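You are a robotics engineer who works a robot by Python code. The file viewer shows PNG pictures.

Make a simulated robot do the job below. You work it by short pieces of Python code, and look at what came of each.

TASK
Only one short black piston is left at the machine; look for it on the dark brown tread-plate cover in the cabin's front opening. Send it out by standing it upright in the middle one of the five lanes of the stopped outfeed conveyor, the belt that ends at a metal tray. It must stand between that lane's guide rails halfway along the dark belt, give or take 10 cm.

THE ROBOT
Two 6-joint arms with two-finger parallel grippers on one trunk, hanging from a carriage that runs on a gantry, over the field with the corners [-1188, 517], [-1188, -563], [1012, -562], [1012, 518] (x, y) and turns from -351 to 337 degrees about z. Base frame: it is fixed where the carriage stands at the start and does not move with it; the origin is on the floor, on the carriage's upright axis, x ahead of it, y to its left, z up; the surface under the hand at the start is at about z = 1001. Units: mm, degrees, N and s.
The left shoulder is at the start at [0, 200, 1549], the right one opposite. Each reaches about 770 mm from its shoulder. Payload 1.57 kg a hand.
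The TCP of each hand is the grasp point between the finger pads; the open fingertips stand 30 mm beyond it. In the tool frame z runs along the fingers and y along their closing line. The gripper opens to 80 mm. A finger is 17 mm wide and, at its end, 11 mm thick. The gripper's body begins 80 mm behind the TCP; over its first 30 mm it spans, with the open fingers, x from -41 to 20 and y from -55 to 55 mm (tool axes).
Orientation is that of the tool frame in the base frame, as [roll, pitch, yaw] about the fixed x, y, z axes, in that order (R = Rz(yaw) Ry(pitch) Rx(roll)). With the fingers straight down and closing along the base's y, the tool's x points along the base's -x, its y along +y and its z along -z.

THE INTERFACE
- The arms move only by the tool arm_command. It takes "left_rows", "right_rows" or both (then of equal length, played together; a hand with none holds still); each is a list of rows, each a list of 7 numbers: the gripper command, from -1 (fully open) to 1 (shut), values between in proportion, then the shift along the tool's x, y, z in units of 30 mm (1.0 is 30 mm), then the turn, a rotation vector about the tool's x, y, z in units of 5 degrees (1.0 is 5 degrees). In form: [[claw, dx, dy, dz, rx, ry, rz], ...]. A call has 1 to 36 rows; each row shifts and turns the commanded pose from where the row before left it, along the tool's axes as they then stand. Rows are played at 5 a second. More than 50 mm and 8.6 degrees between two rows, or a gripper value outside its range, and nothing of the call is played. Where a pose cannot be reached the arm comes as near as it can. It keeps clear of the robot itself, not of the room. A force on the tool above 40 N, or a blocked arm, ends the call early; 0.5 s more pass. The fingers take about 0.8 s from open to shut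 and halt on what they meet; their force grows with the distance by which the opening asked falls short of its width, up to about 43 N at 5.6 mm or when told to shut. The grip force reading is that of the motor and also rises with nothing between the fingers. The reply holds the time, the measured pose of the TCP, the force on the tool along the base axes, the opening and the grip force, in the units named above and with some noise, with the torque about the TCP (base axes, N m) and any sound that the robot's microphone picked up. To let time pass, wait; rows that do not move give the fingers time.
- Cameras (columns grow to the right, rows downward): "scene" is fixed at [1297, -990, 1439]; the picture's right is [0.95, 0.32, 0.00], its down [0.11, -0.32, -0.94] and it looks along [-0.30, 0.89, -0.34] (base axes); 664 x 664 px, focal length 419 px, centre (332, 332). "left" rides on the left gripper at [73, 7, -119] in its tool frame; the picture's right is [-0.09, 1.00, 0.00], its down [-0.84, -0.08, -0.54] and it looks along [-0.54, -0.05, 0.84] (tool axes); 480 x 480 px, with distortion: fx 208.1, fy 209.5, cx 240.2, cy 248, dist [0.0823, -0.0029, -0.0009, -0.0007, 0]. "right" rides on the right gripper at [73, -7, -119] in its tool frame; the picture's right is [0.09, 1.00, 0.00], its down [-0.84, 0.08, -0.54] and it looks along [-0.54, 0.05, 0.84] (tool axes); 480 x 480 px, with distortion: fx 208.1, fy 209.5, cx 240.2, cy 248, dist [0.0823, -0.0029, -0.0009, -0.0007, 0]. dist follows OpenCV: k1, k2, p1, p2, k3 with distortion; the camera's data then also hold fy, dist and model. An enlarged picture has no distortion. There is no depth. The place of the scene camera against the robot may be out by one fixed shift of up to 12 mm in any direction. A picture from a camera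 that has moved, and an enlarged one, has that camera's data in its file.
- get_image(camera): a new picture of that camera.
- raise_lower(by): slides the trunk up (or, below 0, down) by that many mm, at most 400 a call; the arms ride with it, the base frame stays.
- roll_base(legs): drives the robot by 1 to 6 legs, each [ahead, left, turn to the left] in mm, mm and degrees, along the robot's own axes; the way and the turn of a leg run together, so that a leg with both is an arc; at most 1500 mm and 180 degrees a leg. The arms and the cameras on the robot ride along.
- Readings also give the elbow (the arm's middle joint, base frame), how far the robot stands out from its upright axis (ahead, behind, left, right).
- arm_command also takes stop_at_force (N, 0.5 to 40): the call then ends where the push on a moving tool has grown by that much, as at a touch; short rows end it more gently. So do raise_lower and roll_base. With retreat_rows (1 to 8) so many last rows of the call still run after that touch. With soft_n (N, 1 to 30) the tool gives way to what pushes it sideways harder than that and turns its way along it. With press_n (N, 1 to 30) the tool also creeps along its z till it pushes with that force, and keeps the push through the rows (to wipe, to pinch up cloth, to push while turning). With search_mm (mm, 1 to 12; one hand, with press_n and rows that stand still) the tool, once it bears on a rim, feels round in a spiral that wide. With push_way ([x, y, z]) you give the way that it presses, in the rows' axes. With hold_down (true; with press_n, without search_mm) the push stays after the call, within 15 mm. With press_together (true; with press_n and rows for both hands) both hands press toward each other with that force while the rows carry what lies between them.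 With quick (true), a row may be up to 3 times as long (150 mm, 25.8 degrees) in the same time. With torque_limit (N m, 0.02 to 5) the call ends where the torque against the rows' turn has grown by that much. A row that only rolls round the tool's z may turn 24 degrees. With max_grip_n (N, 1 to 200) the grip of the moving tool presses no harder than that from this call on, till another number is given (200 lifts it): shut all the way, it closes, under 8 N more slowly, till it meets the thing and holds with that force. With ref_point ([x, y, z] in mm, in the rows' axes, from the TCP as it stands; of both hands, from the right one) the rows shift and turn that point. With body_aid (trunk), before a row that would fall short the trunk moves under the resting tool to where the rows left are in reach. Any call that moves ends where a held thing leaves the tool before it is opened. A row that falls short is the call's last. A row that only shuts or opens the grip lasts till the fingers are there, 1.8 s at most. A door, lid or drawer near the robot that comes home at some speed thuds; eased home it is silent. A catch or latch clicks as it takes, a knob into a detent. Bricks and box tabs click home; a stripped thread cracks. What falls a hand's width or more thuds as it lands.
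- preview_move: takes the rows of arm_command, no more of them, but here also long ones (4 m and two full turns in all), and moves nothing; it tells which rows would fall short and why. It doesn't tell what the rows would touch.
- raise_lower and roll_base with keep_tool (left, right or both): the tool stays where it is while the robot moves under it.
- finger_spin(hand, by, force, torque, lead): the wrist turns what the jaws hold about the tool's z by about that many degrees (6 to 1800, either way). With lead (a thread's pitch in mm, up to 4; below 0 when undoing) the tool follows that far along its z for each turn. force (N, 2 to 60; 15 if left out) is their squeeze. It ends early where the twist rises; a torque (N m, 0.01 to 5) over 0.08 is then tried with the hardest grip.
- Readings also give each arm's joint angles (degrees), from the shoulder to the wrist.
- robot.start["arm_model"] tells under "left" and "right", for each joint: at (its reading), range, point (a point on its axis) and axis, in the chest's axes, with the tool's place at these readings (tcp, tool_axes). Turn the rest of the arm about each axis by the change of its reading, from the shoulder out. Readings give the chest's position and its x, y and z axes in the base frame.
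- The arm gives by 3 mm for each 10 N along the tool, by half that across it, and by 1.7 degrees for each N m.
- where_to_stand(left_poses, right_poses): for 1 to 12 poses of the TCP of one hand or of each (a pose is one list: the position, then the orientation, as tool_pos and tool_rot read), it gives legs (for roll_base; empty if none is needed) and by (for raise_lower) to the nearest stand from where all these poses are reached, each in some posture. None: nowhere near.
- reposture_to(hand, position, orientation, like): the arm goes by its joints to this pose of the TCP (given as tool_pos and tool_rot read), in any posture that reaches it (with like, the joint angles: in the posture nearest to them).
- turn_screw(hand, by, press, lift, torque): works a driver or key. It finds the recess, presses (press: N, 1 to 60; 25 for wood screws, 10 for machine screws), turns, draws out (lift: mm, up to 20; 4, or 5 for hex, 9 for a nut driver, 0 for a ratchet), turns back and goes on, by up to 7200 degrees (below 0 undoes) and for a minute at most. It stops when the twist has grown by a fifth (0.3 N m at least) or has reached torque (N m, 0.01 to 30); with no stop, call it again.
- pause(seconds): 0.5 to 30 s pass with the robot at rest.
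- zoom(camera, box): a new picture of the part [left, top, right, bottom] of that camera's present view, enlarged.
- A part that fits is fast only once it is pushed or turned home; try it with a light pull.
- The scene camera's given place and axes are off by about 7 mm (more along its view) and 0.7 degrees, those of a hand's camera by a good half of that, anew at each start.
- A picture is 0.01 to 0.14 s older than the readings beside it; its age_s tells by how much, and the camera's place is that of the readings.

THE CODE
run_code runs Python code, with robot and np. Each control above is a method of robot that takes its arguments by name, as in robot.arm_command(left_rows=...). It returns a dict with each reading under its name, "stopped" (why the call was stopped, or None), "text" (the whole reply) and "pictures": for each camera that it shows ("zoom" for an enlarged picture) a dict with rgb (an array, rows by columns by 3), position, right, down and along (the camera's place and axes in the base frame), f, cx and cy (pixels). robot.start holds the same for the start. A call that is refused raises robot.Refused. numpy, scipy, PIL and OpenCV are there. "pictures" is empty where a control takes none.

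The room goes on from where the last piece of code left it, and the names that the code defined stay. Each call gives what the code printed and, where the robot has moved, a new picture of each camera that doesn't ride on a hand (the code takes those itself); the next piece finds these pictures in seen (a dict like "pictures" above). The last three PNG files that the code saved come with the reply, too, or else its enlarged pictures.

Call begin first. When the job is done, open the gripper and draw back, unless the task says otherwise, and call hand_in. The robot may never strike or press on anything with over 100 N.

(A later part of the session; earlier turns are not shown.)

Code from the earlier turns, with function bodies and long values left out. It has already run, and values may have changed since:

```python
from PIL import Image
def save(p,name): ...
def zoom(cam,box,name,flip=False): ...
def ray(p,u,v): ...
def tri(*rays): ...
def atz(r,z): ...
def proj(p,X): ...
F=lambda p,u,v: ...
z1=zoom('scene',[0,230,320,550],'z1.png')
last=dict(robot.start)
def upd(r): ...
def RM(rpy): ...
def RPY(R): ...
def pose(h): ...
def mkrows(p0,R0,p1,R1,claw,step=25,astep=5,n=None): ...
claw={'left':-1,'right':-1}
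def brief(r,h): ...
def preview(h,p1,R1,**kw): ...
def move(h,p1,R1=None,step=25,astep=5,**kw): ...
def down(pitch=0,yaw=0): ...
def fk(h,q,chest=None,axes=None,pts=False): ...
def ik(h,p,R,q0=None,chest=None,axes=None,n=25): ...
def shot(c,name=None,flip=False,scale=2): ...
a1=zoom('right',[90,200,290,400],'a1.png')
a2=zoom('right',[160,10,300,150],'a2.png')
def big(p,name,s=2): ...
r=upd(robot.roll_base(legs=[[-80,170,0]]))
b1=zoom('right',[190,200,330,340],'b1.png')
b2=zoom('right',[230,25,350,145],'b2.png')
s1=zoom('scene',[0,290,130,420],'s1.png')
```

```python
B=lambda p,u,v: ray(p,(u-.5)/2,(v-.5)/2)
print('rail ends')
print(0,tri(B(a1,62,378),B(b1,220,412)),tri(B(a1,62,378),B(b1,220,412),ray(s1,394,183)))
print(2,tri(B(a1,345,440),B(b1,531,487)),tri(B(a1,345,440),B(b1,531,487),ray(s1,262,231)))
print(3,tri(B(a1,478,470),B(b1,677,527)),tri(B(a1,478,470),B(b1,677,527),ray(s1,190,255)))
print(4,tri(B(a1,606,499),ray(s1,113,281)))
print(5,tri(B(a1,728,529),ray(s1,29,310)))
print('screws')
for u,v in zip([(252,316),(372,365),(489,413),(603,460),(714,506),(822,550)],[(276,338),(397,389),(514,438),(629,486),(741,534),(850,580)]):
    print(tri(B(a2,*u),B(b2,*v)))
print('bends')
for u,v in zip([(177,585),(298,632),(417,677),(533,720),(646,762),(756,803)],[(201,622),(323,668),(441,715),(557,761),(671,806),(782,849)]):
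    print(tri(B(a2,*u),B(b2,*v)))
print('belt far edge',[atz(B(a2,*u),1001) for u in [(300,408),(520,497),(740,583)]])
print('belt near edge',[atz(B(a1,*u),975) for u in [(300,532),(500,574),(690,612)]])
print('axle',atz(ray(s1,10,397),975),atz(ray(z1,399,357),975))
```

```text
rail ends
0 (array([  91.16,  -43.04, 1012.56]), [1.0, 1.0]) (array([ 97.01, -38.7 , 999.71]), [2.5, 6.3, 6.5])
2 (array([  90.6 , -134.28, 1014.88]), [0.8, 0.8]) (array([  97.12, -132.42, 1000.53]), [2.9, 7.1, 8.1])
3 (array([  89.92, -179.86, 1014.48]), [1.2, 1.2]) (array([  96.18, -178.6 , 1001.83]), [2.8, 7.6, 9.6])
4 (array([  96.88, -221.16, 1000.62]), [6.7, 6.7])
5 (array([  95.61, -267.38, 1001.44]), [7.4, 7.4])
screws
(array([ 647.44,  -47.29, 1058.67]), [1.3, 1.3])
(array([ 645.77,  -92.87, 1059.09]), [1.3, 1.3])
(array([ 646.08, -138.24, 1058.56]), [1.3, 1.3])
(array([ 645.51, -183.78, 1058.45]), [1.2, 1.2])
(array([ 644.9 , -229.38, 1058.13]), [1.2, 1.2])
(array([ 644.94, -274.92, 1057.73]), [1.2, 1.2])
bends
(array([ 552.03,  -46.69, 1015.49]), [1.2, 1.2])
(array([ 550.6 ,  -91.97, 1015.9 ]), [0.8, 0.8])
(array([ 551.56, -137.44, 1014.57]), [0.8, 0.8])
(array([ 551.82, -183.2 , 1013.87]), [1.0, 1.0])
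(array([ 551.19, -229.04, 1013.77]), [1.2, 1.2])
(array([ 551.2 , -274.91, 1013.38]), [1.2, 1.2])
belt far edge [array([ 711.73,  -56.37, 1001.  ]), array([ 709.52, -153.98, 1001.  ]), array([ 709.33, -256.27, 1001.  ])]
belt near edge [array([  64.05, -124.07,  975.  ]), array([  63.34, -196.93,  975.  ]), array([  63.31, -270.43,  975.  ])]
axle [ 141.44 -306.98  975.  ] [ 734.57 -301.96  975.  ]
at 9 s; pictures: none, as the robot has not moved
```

```python
def goq(h,q):
    p,R=fk(h,q)
    r=upd(robot.reposture_to(hand=h,position=list(map(float,p)),orientation=list(map(float,RPY(R))),like=list(map(float,q))));brief(r,h);return r
goq('left',[0,-25,0,135,0,-50,0])
goq('right',[0,10,0,100,0,-52,0])
print(last['stands out'])
def drive(x,y,hd=0,**kw):
    bx,by,bh=last['robot x, y, heading'];c,s=np.cos(np.radians(bh)),np.sin(np.radians(bh))
    dx,dy=x-bx,y-by
    r=upd(robot.roll_base(legs=[[float(c*dx+s*dy),float(-s*dx+c*dy),float(hd-bh)]],**kw));brief(r,'right');return r
drive(700,43)
d1=shot('right',flip=True);d2=shot('left',flip=True)
```

```text
stopped: None | pos [-147.2, 373.9, 1275.9] rot [-180.0, 59.8, 179.8] F [0.2, -0.3, 0.7] gap 80.0 grip 0.0 q [-0.1, -24.9, 0.0, 135.1, -0.2, -50.5, 0.2] base [-474.1, 171.2, -0.0] chest [-478.2, 174.3, 1628.7]
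stopped: None | pos [30.9, -26.8, 1266.8] rot [179.8, 58.1, 179.6] F [-0.9, 0.0, -0.1] gap 80.0 grip 0.0 q [-0.1, 9.8, 0.0, 100.3, -0.2, -52.0, 0.3] base [-474.1, 171.2, -0.0] chest [-478.2, 174.3, 1628.7]
[538.0, 156.0, 263.0, 263.0]
stopped: None | pos [1227.8, -120.6, 1266.4] rot [179.8, 58.1, -178.3] F [0.6, 0.6, -0.3] gap 80.0 grip 0.1 q [-0.1, 9.8, 0.0, 100.3, -0.2, -51.9, 0.3] base [715.4, 62.6, 2.2] chest [712.9, 61.2, 1629.5]
right [1087.5 -129.9 1265.9] [1.   0.08 0.01]
left [ 896.3  274.9 1273.7] [ 1.   -0.01  0.05]
at 20 s; pictures: scene, right.png, left.png
```

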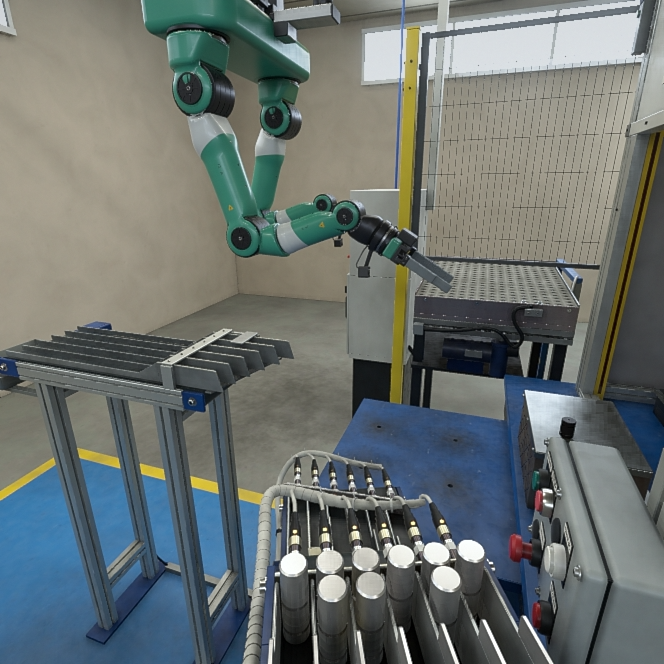

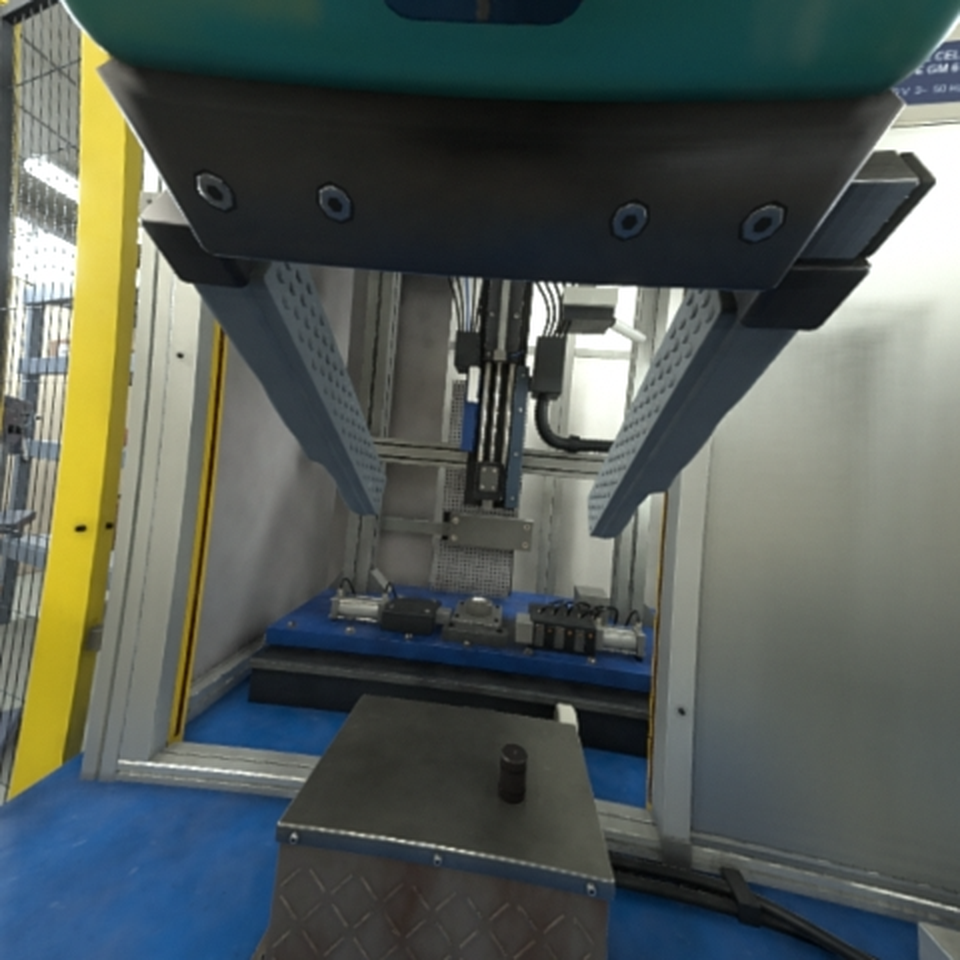

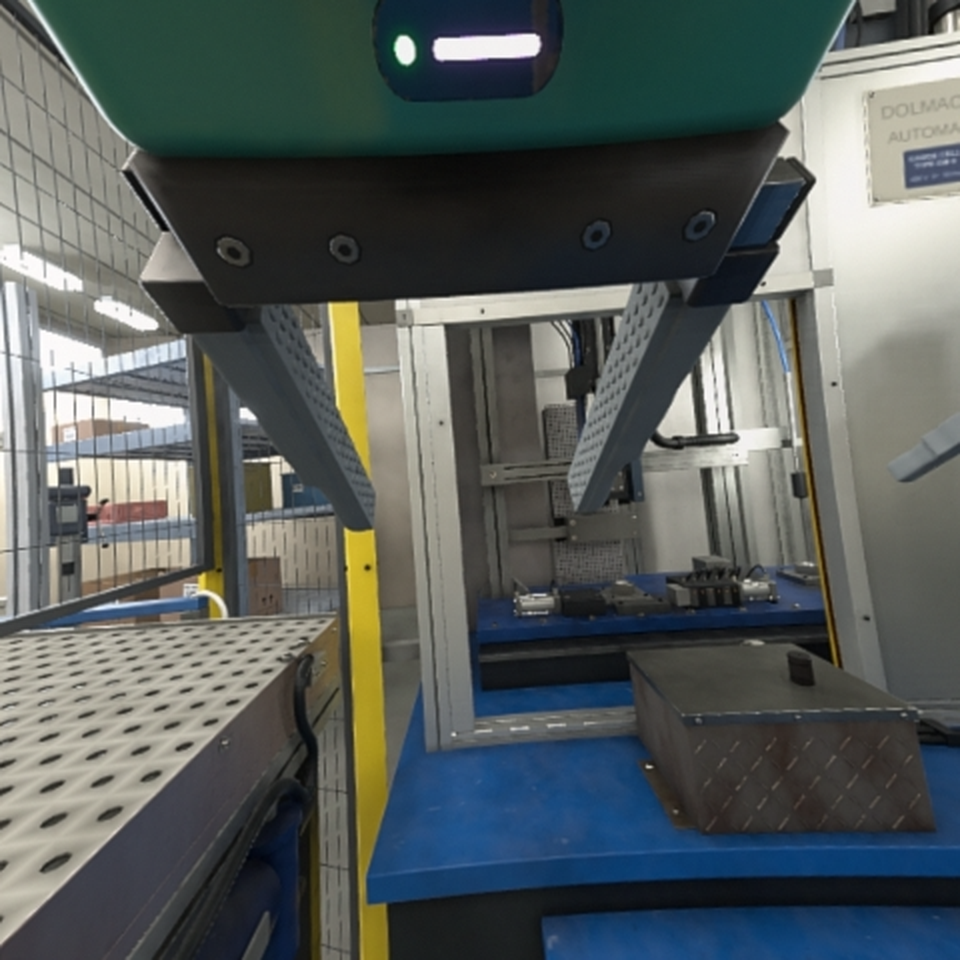

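```python
e0=zoom('right',[180,50,270,140],'e0.png',True)
drive(760,43)
goq('right',[0,34,0,43,0,-52,0])
d3=shot('right',flip=True)
```

```text
e0.png (480, 480) {'position': array([1087.5, -129.9, 1265.9]), 'right': array([-0.08,  0.99, -0.08]), 'down': array([-0.02,  0.08,  1.  ]), 'along': array([1.  , 0.08, 0.01]), 'f': 1139.8, 'cx': 320.3, 'cy': 1031.0, 'age_s': 0.032}
stopped: None | pos [1262.6, -159.2, 1265.3] rot [179.9, 58.1, 179.6] F [0.1, 0.0, -0.2] gap 80.0 grip 0.0 q [-0.1, 9.7, 0.0, 100.3, -0.1, -51.9, 0.3] base [753.4, 47.3, -0.2] chest [756.5, 41.1, 1627.5]
stopped: None | pos [1269.3, -160.9, 1106.6] rot [-180.0, 25.2, 179.8] F [0.2, -0.5, 0.7] gap 80.0 grip 0.1 q [-0.1, 34.2, 0.0, 42.2, -0.2, -51.3, 0.2] base [753.5, 47.3, -0.2] chest [756.6, 41.1, 1627.5]
right [1151.6 -166.4 1181.7] [ 0.85  0.05 -0.53]
at 24 s; pictures: scene, e0.png, right.png
```

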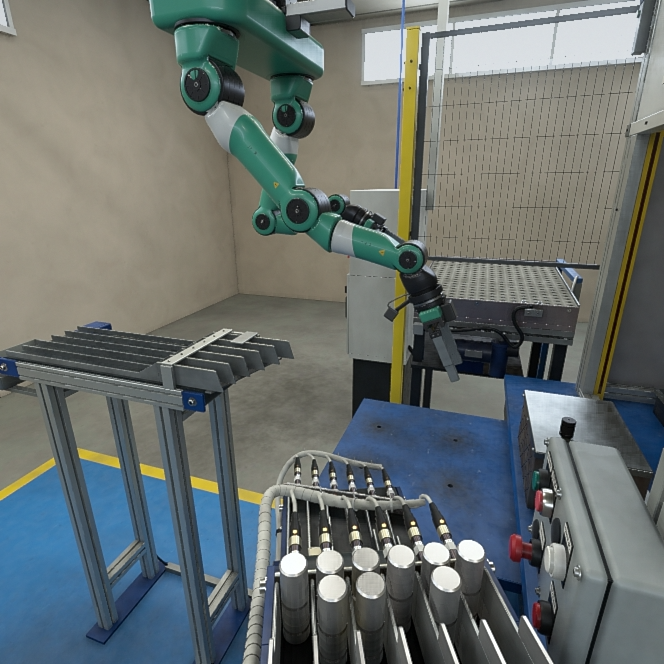

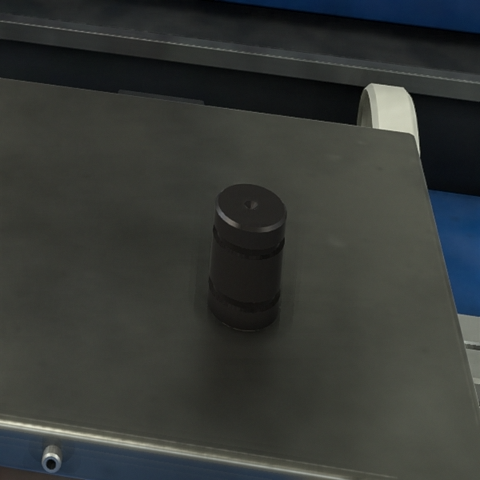

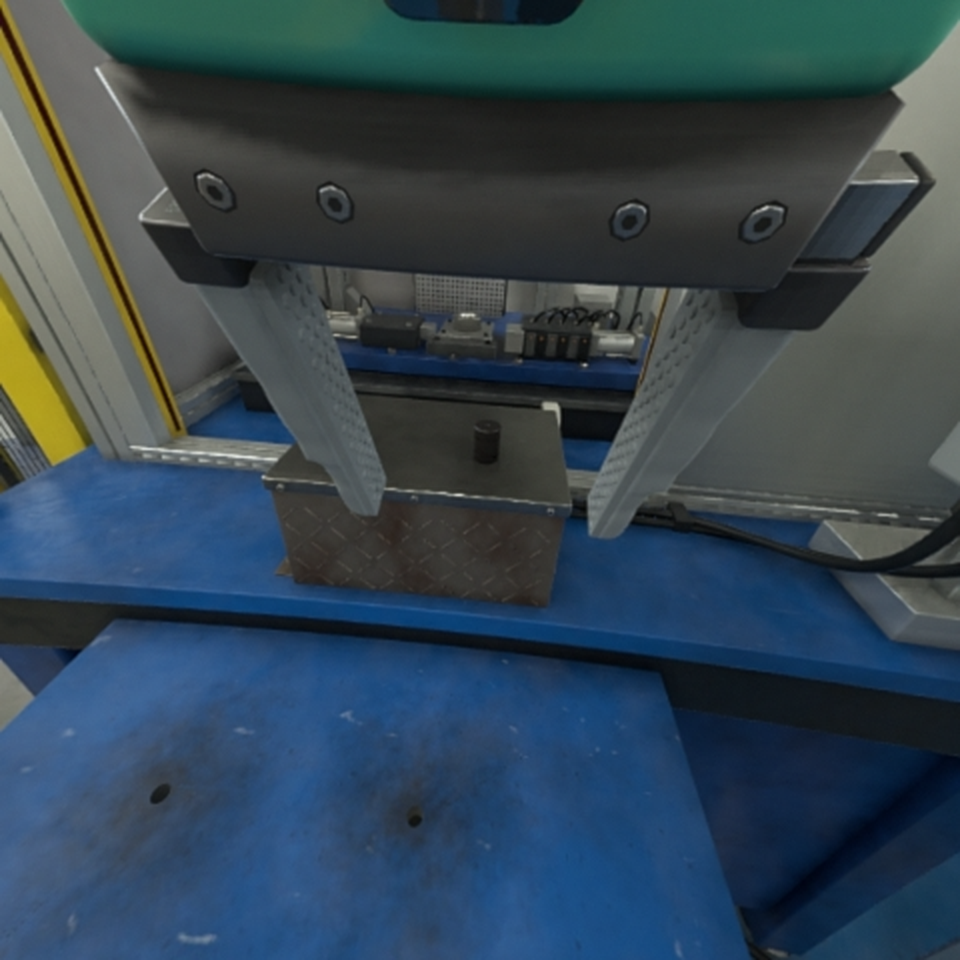

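```python
def zoomat(cam,X,w,name,flip=True,s=2):
    p=robot.get_image(camera=cam)['pictures'][cam]
    u,v=proj(p,X);N=p['rgb'].shape[0]
    l=int(np.clip(u-w/2,0,N-w));t=int(np.clip(v-w/2,0,N-w))
    z=robot.zoom(camera=cam,box=[l,t,l+w,t+w])['pictures']['zoom']
    im=Image.fromarray(np.asarray(z['rgb']).astype(np.uint8))
    if flip: im=im.rotate(180)
    im=im.resize((im.size[0]*s,im.size[1]*s),Image.LANCZOS);im.save(name)
    z['_flip']=flip;z['_s']=s;z['_N']=z['rgb'].shape[0]
    print(name,z['position'],z['f']);return z
def Z(z,u,v):
    s=z['_s'];u=(u+.5)/s-.5;v=(v+.5)/s-.5
    if z['_flip']:u=z['_N']-1-u;v=z['_N']-1-v
    return ray(z,u,v)
def PZ(z,X):
    u,v=proj(z,X)
    if z['_flip']:u=z['_N']-1-u;v=z['_N']-1-v
    return (np.array([u,v])+.5)*z['_s']-.5
e1=zoomat('right',[1510,-157,985],80,'e1.png')
drive(930,45)
e2=zoomat('right',[1510,-157,985],80,'e2.png')
d4=shot('right',flip=True)
```

```text
e1.png [1151.6 -166.4 1181.7] 1253.0
stopped: None | pos [1451.3, -156.7, 1105.9] rot [-180.0, 25.1, -179.7] F [0.1, -0.4, 0.2] gap 80.0 grip 0.0 q [-0.1, 34.2, 0.0, 42.3, -0.2, -51.4, 0.2] base [933.0, 39.6, 0.4] chest [935.2, 40.2, 1628.4]
e2.png [1333.3 -164.2 1181.9] 1254.2
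right [1333.3 -164.2 1181.9] [ 0.85  0.05 -0.53]
at 25 s; pictures: scene, e1.png, e2.png, right.png
```

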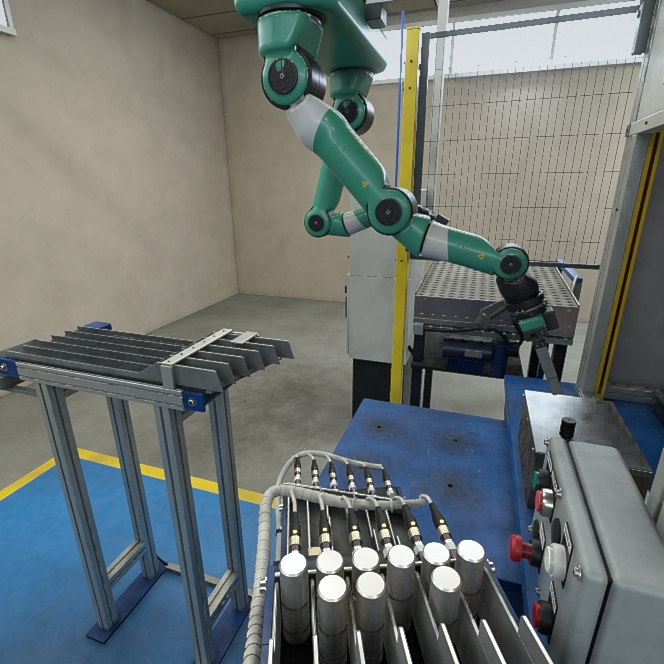

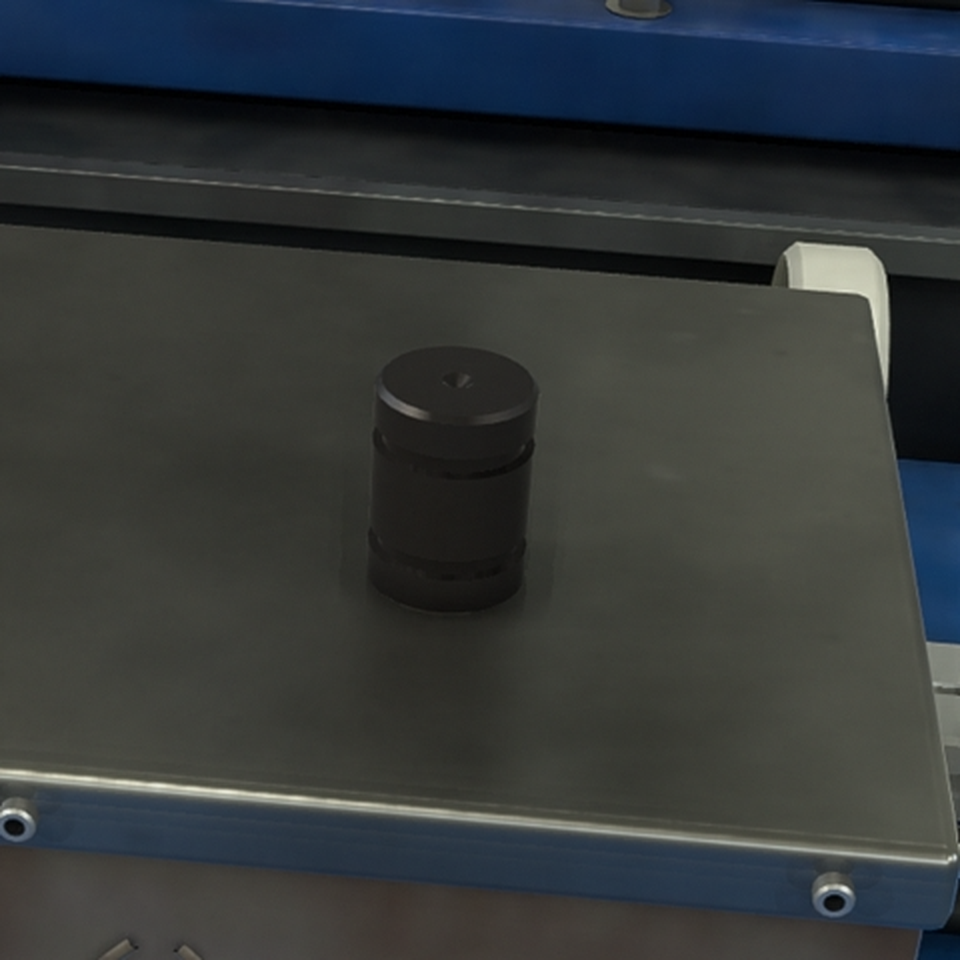

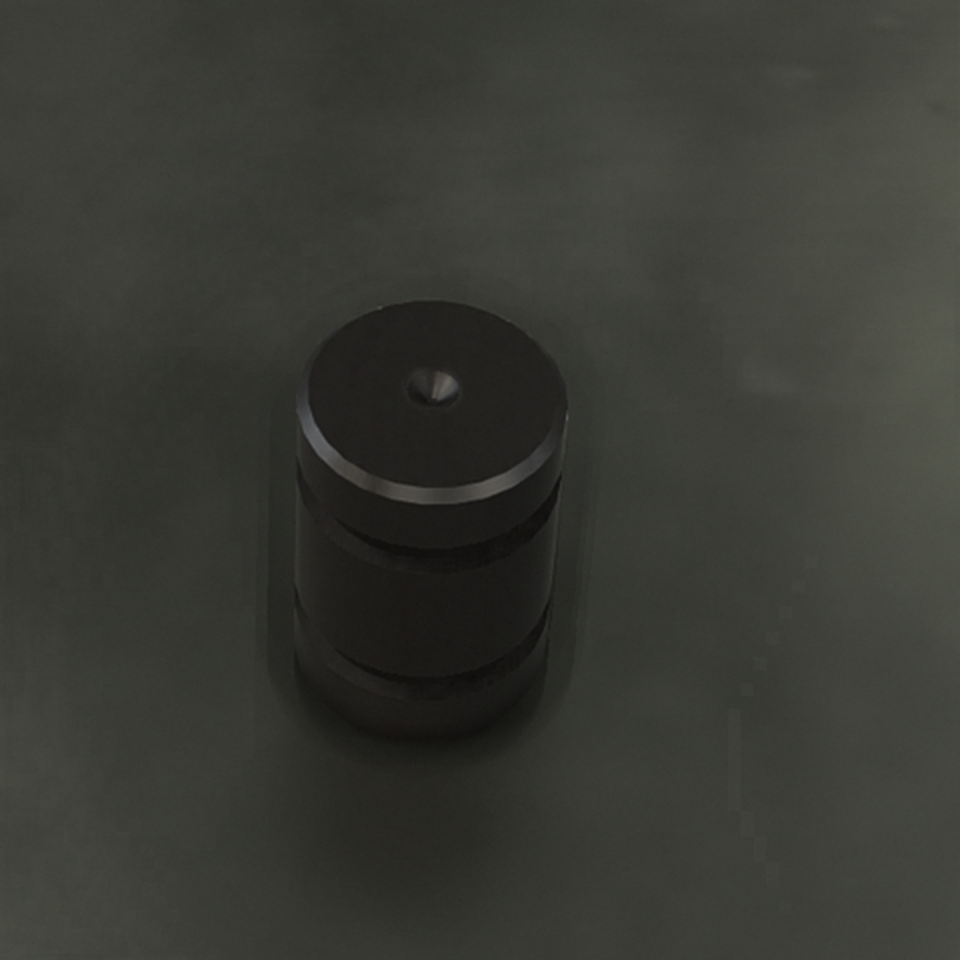

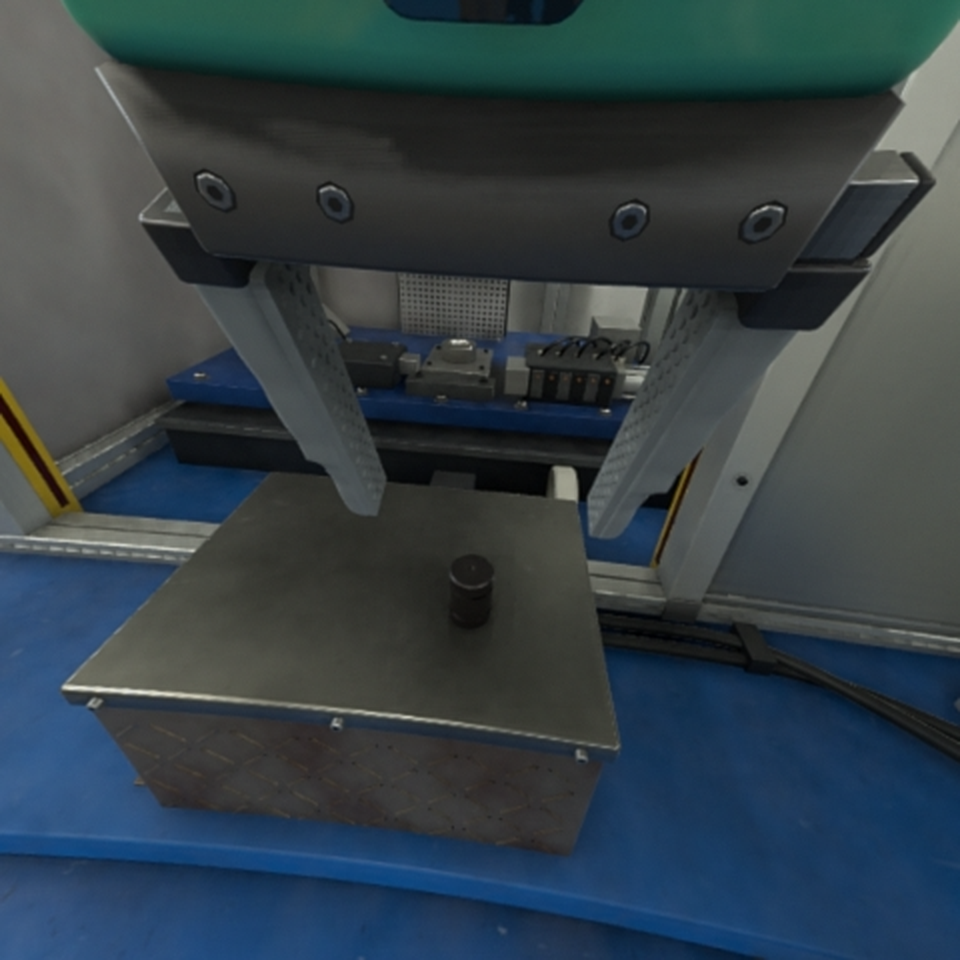

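```python
top,err=tri(Z(e1,457,381),Z(e2,433,387));print(top,err)
print(tri(Z(e1,457,381),Z(e2,433,387),F(e0,250,204)))
for z,a,b in [(e1,(376,384),(539,397)),(e2,(296,408),(569,415))]:
    print('dia',np.linalg.norm(atz(Z(z,*a),top[2]-1)-atz(Z(z,*b),top[2]-1)))
# bottom front edge
for z,a in [(e1,(445,612)),(e2,(420,740))]:
    o,d=Z(z,*a);t=(top[0]-13-o[0])/d[0];print('bottom',o+t*d)
# fingertips in tool frame
p,R=pose('right')
for uv in [(376,514),(386,483),(590,536),(588,503)]:
    o,d=ray(d4,479-(uv[0]-.5)/2,479-(uv[1]-.5)/2)
    ot,dt=R.T@(o-p),R.T@d
    y=40*np.sign(240-uv[0]/2)
    print(uv,ot,ot+dt*(y-ot[1])/dt[1], ot+dt*(30-ot[2])/dt[2])
```

```text
[1503.99 -153.22 1003.4 ] [0.6, 0.6]
(array([1506.38, -152.03, 1001.64]), [1.7, 0.7, 2.2])
dia 25.657622625950314
dia 25.97409299293247
bottom [1490.99 -154.47  968.67]
bottom [1490.99 -153.83  968.19]
(376, 514) [  74.65   -6.88 -118.89] [ 5.16 40.   32.97] [ 6.52 39.08 30.  ]
(386, 483) [  74.65   -6.88 -118.89] [-10.85  40.    36.02] [-7.52 38.18 30.  ]
(590, 536) [  74.65   -6.88 -118.89] [ 14.9  -40.    14.35] [  7.89 -43.89  30.  ]
(588, 503) [  74.65   -6.88 -118.89] [  2.45 -40.    14.26] [ -6.09 -43.91  30.  ]
at 25 s; pictures: none, as the robot has not moved
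```

```python
drive(985,47)
r=upd(robot.raise_lower(by=-50));brief(r,'right')
RG=down(25)
move('right',[1494,-151,1050],RG,step=10)
d5=shot('right',flip=True)
e3=zoomat('right',[1504,-152,1003],160,'e3.png')
s2=zoomat('scene',[1504,-152,1010],110,'s2.png',flip=False,s=1)
```

```text
stopped: None | pos [1501.1, -154.5, 1105.9] rot [-179.8, 25.1, 179.8] F [-0.9, 0.2, 0.2] gap 80.0 grip 0.1 q [-0.1, 34.2, 0.0, 42.3, -0.2, -51.3, 0.2] base [989.8, 49.6, -0.3] chest [987.6, 46.7, 1629.0]
stopped: None | pos [1501.3, -154.7, 1056.0] rot [-179.8, 25.2, 179.8] F [-0.3, -0.5, 0.2] gap 80.0 grip 0.1 q [-0.1, 34.2, 0.0, 42.4, -0.2, -51.4, 0.2] base [990.1, 49.6, -0.3] chest [987.5, 48.5, 1578.8]
stopped: None | pos [1493.4, -150.1, 1050.0] rot [-179.8, 25.2, 179.8] F [0.1, -0.2, -0.1] gap 80.0 grip 0.0 q [-0.7, 32.6, 0.0, 43.8, -0.6, -51.2, 1.0] base [990.0, 49.6, -0.3] chest [987.4, 48.5, 1578.9]
right [1376.4 -154.4 1126.4] [ 0.85  0.05 -0.53]
e3.png [1376.4 -154.4 1126.4] 632.8
s2.png [1297. -990. 1439.] 2529.4
at 29 s; pictures: scene, right.png, e3.png, s2.png
```

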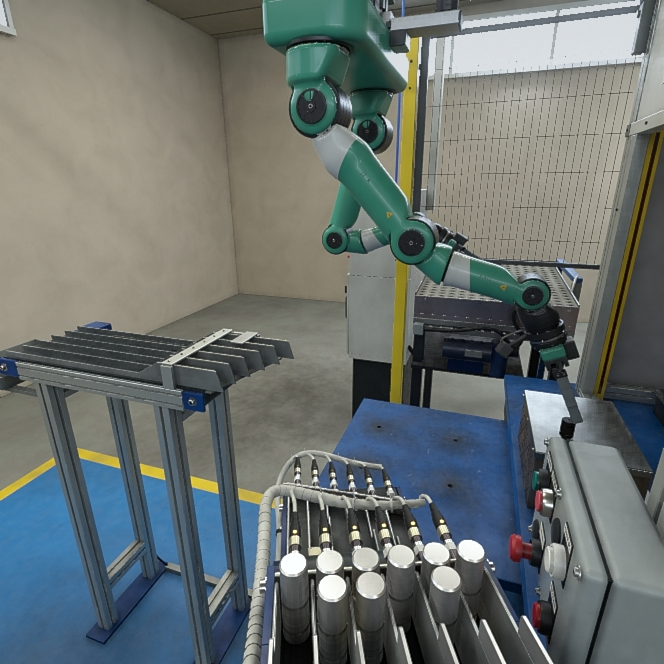

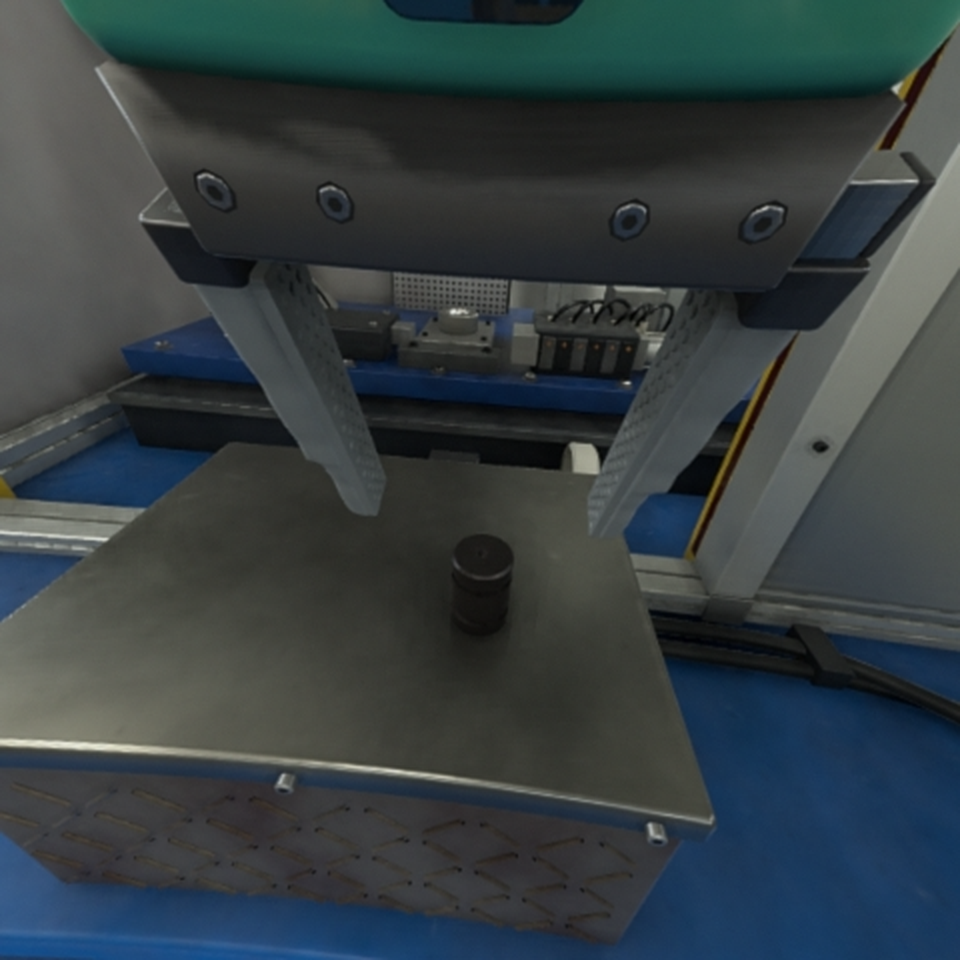

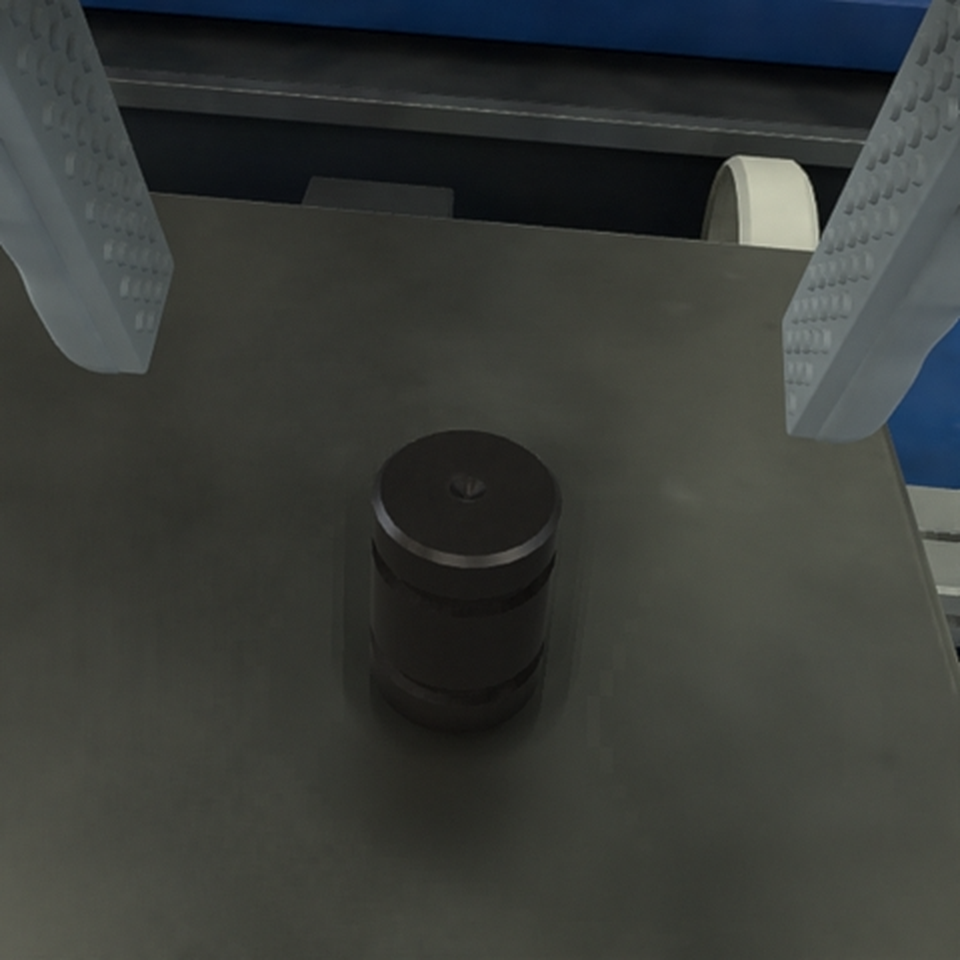

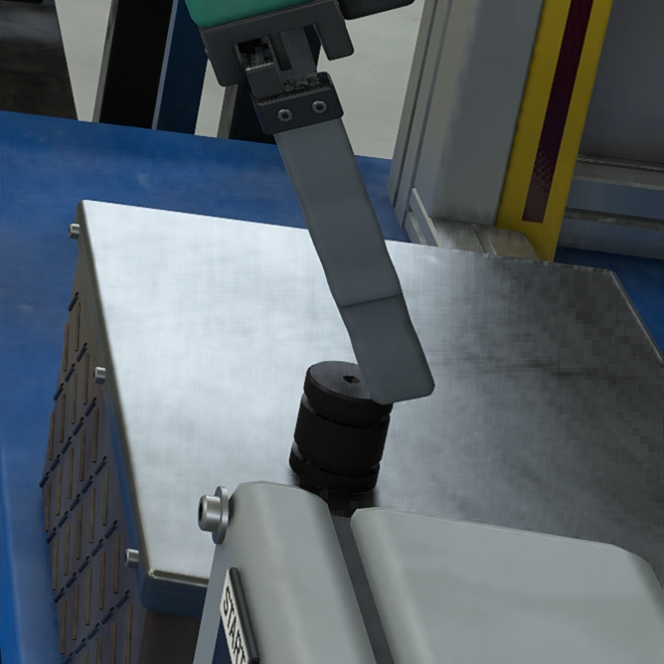

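```python
print(tri(Z(e1,457,381),Z(e2,433,387),Z(e3,467,487)))
r=upd(robot.raise_lower(by=-38));brief(r,'right')
p,R=pose('right')
rows=mkrows(p,R,p+[0,0,-22],R,-1,step=1.0)
r=upd(robot.arm_command(right_rows=rows,stop_at_force=3));brief(r,'right');print(r['text'])
touch=np.array(r['right_tool_pos']);tF=r['right_contact_force']
e4=zoomat('right',[1504,-152,985],160,'e4.png')
move('right',touch+[0,0,19],RG,step=5)
e5=zoomat('right',[1504,-152,990],160,'e5.png')
s3=zoomat('scene',[1504,-152,1000],110,'s3.png',flip=False,s=1)
```

```text
(array([1503.98, -152.47, 1003.29]), [1.3, 0.2, 1.5])
stopped: None | pos [1494.7, -149.7, 1012.7] rot [-179.8, 25.2, 179.8] F [-0.8, 0.5, 0.3] gap 80.0 grip 0.1 q [-0.7, 32.5, 0.0, 44.0, -0.6, -51.3, 1.0] base [990.0, 49.6, -0.3] chest [987.6, 47.8, 1541.0]
stopped: stopped in row 18 (right hand): the force on the tool changed by as much as was asked; the commanded pose now lies on the row's line, as far along as the tool got | pos [1495.0, -149.5, 996.9] rot [-179.8, 25.1, 179.8] F [-0.5, -0.1, -0.1] gap 80.0 grip 0.1 q [-0.7, 35.9, 0.0, 33.4, -0.5, -44.1, 1.0] base [990.1, 49.6, -0.3] chest [987.7, 47.8, 1541.2]
t: 33.7
left_tool_pos: [1317.2, 245.6, 1188.1]
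left_tool_rot: [179.9, 59.8, 179.8]
left_contact_force: [1.1, -0.8, 1.0]
left_torque: [0.04, -0.01, -0.01]
left_finger_gap: 80.0
left_grasp_force: 0.1
left_joint angles: [-0.2, -25.1, 0.0, 135.1, -0.4, -50.2, 0.4]
left_elbow: [889.8, 244.3, 1250.1]
right_tool_pos: [1495.0, -149.5, 996.9]
right_tool_rot: [-179.8, 25.1, 179.8]
right_contact_force: [-0.5, -0.1, -0.1]
right_torque: [0.0, -0.05, 0.02]
right_finger_gap: 80.0
right_grasp_force: 0.1
right_joint angles: [-0.7, 35.9, 0.0, 33.4, -0.5, -44.1, 1.0]
right_elbow: [1192.4, -152.2, 1314.0]
right joints allow a turn about the tool's z of: [170.0, -170.0]
trunk travel left (down, up): [-540.0, 96.0]
robot x, y, heading: [990.1, 49.6, -0.3]
stands out: [529.0, 155.0, 263.0, 263.0]
chest position: [987.7, 47.8, 1541.2]
chest axes: [[1.0, -0.003, 0.0], [0.003, 1.0, 0.0], [0.0, 0.0, 1.0]]
stopped in row 18 (right hand): the force on the tool changed by as much as was asked; the commanded pose now lies on the row's line, as far along as the tool got
e4.png [1377.4 -155.9 1073.4] 631.9
stopped: None | pos [1495.0, -151.0, 1016.5] rot [179.6, 25.0, -179.9] F [-0.2, -0.1, -0.2] gap 80.0 grip 0.1 q [-0.2, 32.6, 0.0, 44.7, 0.5, -52.2, -0.3] base [990.1, 49.6, -0.3] chest [987.6, 47.8, 1541.2]
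e5.png [1377.8 -157.8 1092.5] 632.5
s3.png [1297. -990. 1439.] 2529.4
at 35 s; pictures: scene, e4.png, e5.png, s3.png
```

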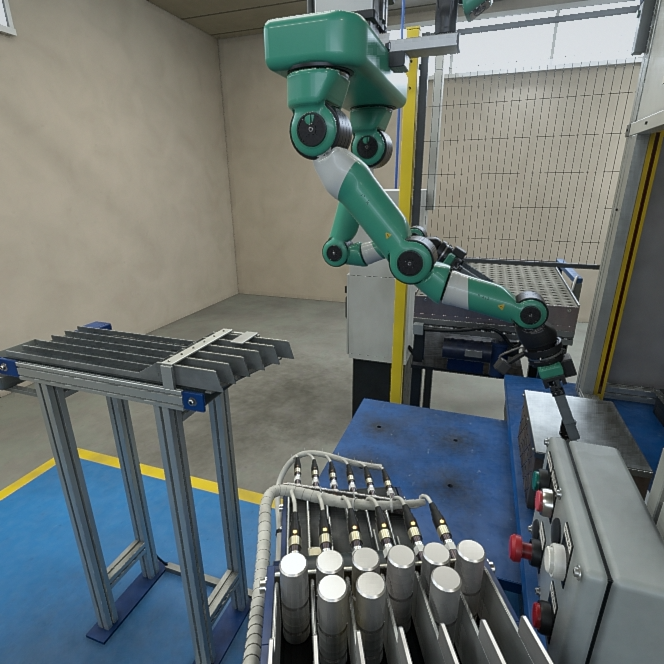

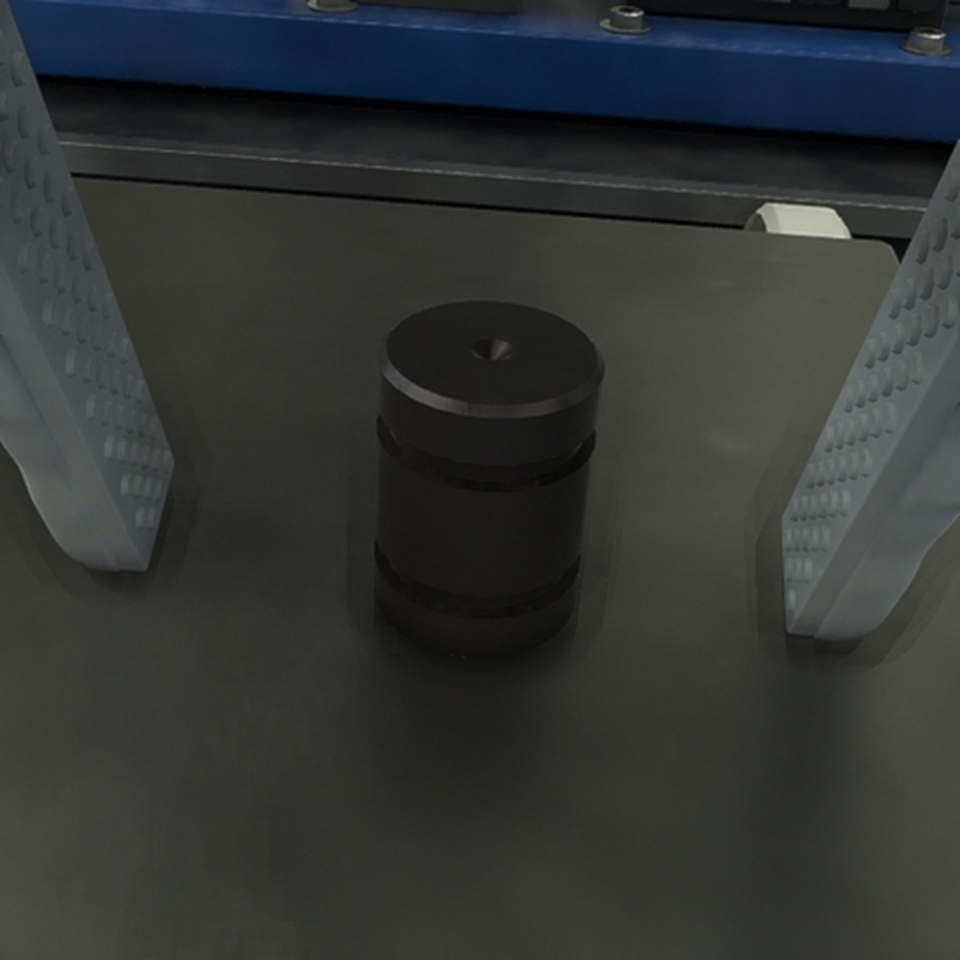

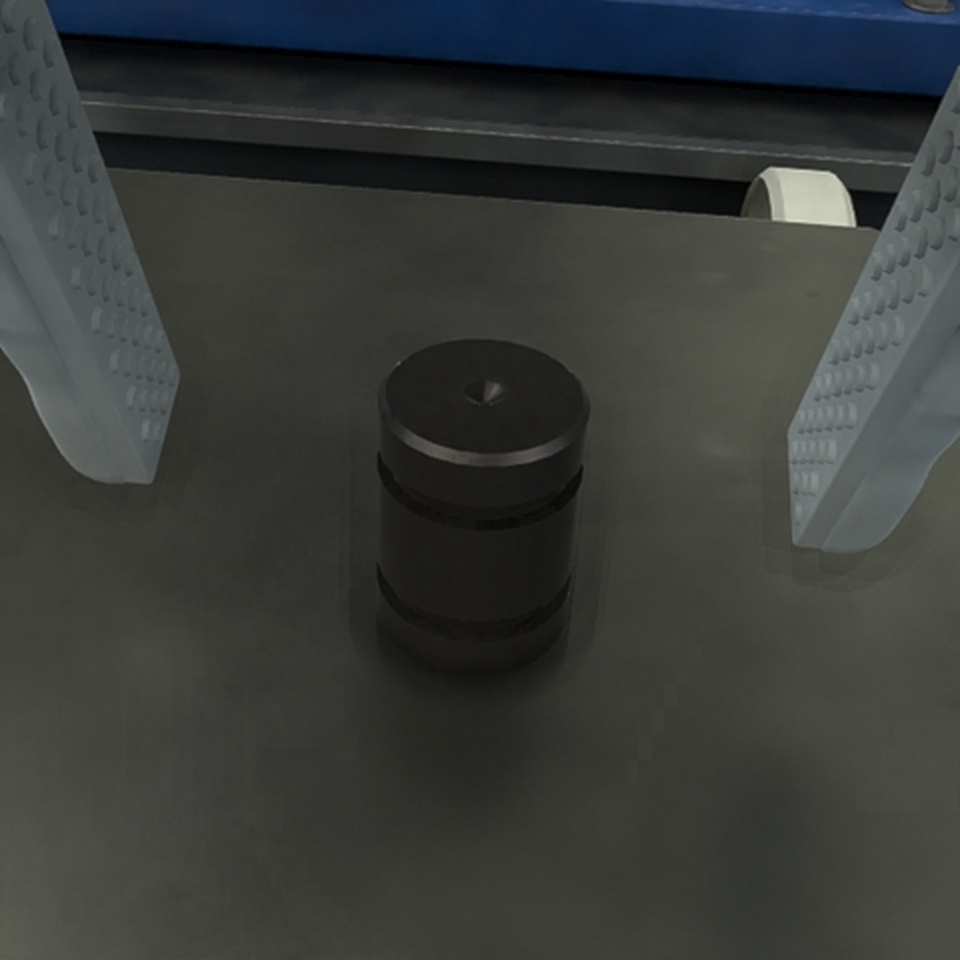

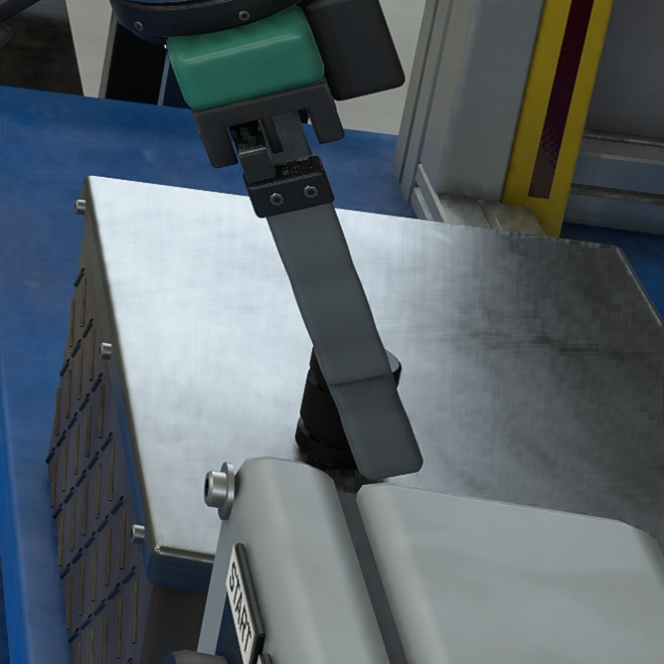

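```python
T,err=tri(Z(e1,457,381),Z(e2,433,387),Z(e3,467,487),Z(e4,491,349),Z(e5,483,391));print(T,err)
for zc in (966,968):
    a=atz(Z(e4,147,571),zc);b=atz(Z(e4,787,633),zc);f=atz(Z(e4,470,657),zc)
    print(zc,a,b,(a+b)/2,np.linalg.norm(a-b),'front of foot',f,'top',atz(Z(e4,491,349),zc+35))
def grip(h,c,n=3,**kw):
    claw[h]=c
    r=upd(robot.arm_command(**{h+'_rows':[[c,0,0,0,0,0,0]]*n},**kw));brief(r,h);return r
grip('right',0.0)
e6=zoomat('right',[1504,-152,990],110,'e6.png')
s4=zoomat('scene',[1504,-152,1000],80,'s4.png',flip=False,s=1)
```

```text
[1504.18 -152.56 1003.18] [1.2, 0.1, 1.6, 0.4, 0.4]
966 [1503.82 -109.64  966.  ] [1502.1  -192.86  966.  ] [1502.96 -151.25  966.  ] 83.2357976115197 front of foot [1492.77 -153.01  966.  ] top [1507.54 -152.83 1001.  ]
968 [1501.47 -110.5   968.  ] [1499.78 -192.17  968.  ] [1500.62 -151.34  968.  ] 81.68578275841878 front of foot [1490.62 -153.06  968.  ] top [1503.95 -152.91 1003.  ]
stopped: None | pos [1494.9, -150.1, 1014.8] rot [179.6, 25.0, -179.9] F [-0.3, -0.2, 0.2] gap 40.0 grip 0.0 q [-0.2, 32.5, 0.0, 45.1, 0.5, -52.5, -0.3] base [990.1, 49.6, -0.3] chest [987.7, 47.8, 1541.2]
e6.png [1377.1 -157.9 1093. ] 914.5
s4.png [1297. -990. 1439.] 3477.9
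at 36 s; pictures: scene, e6.png, s4.png
```

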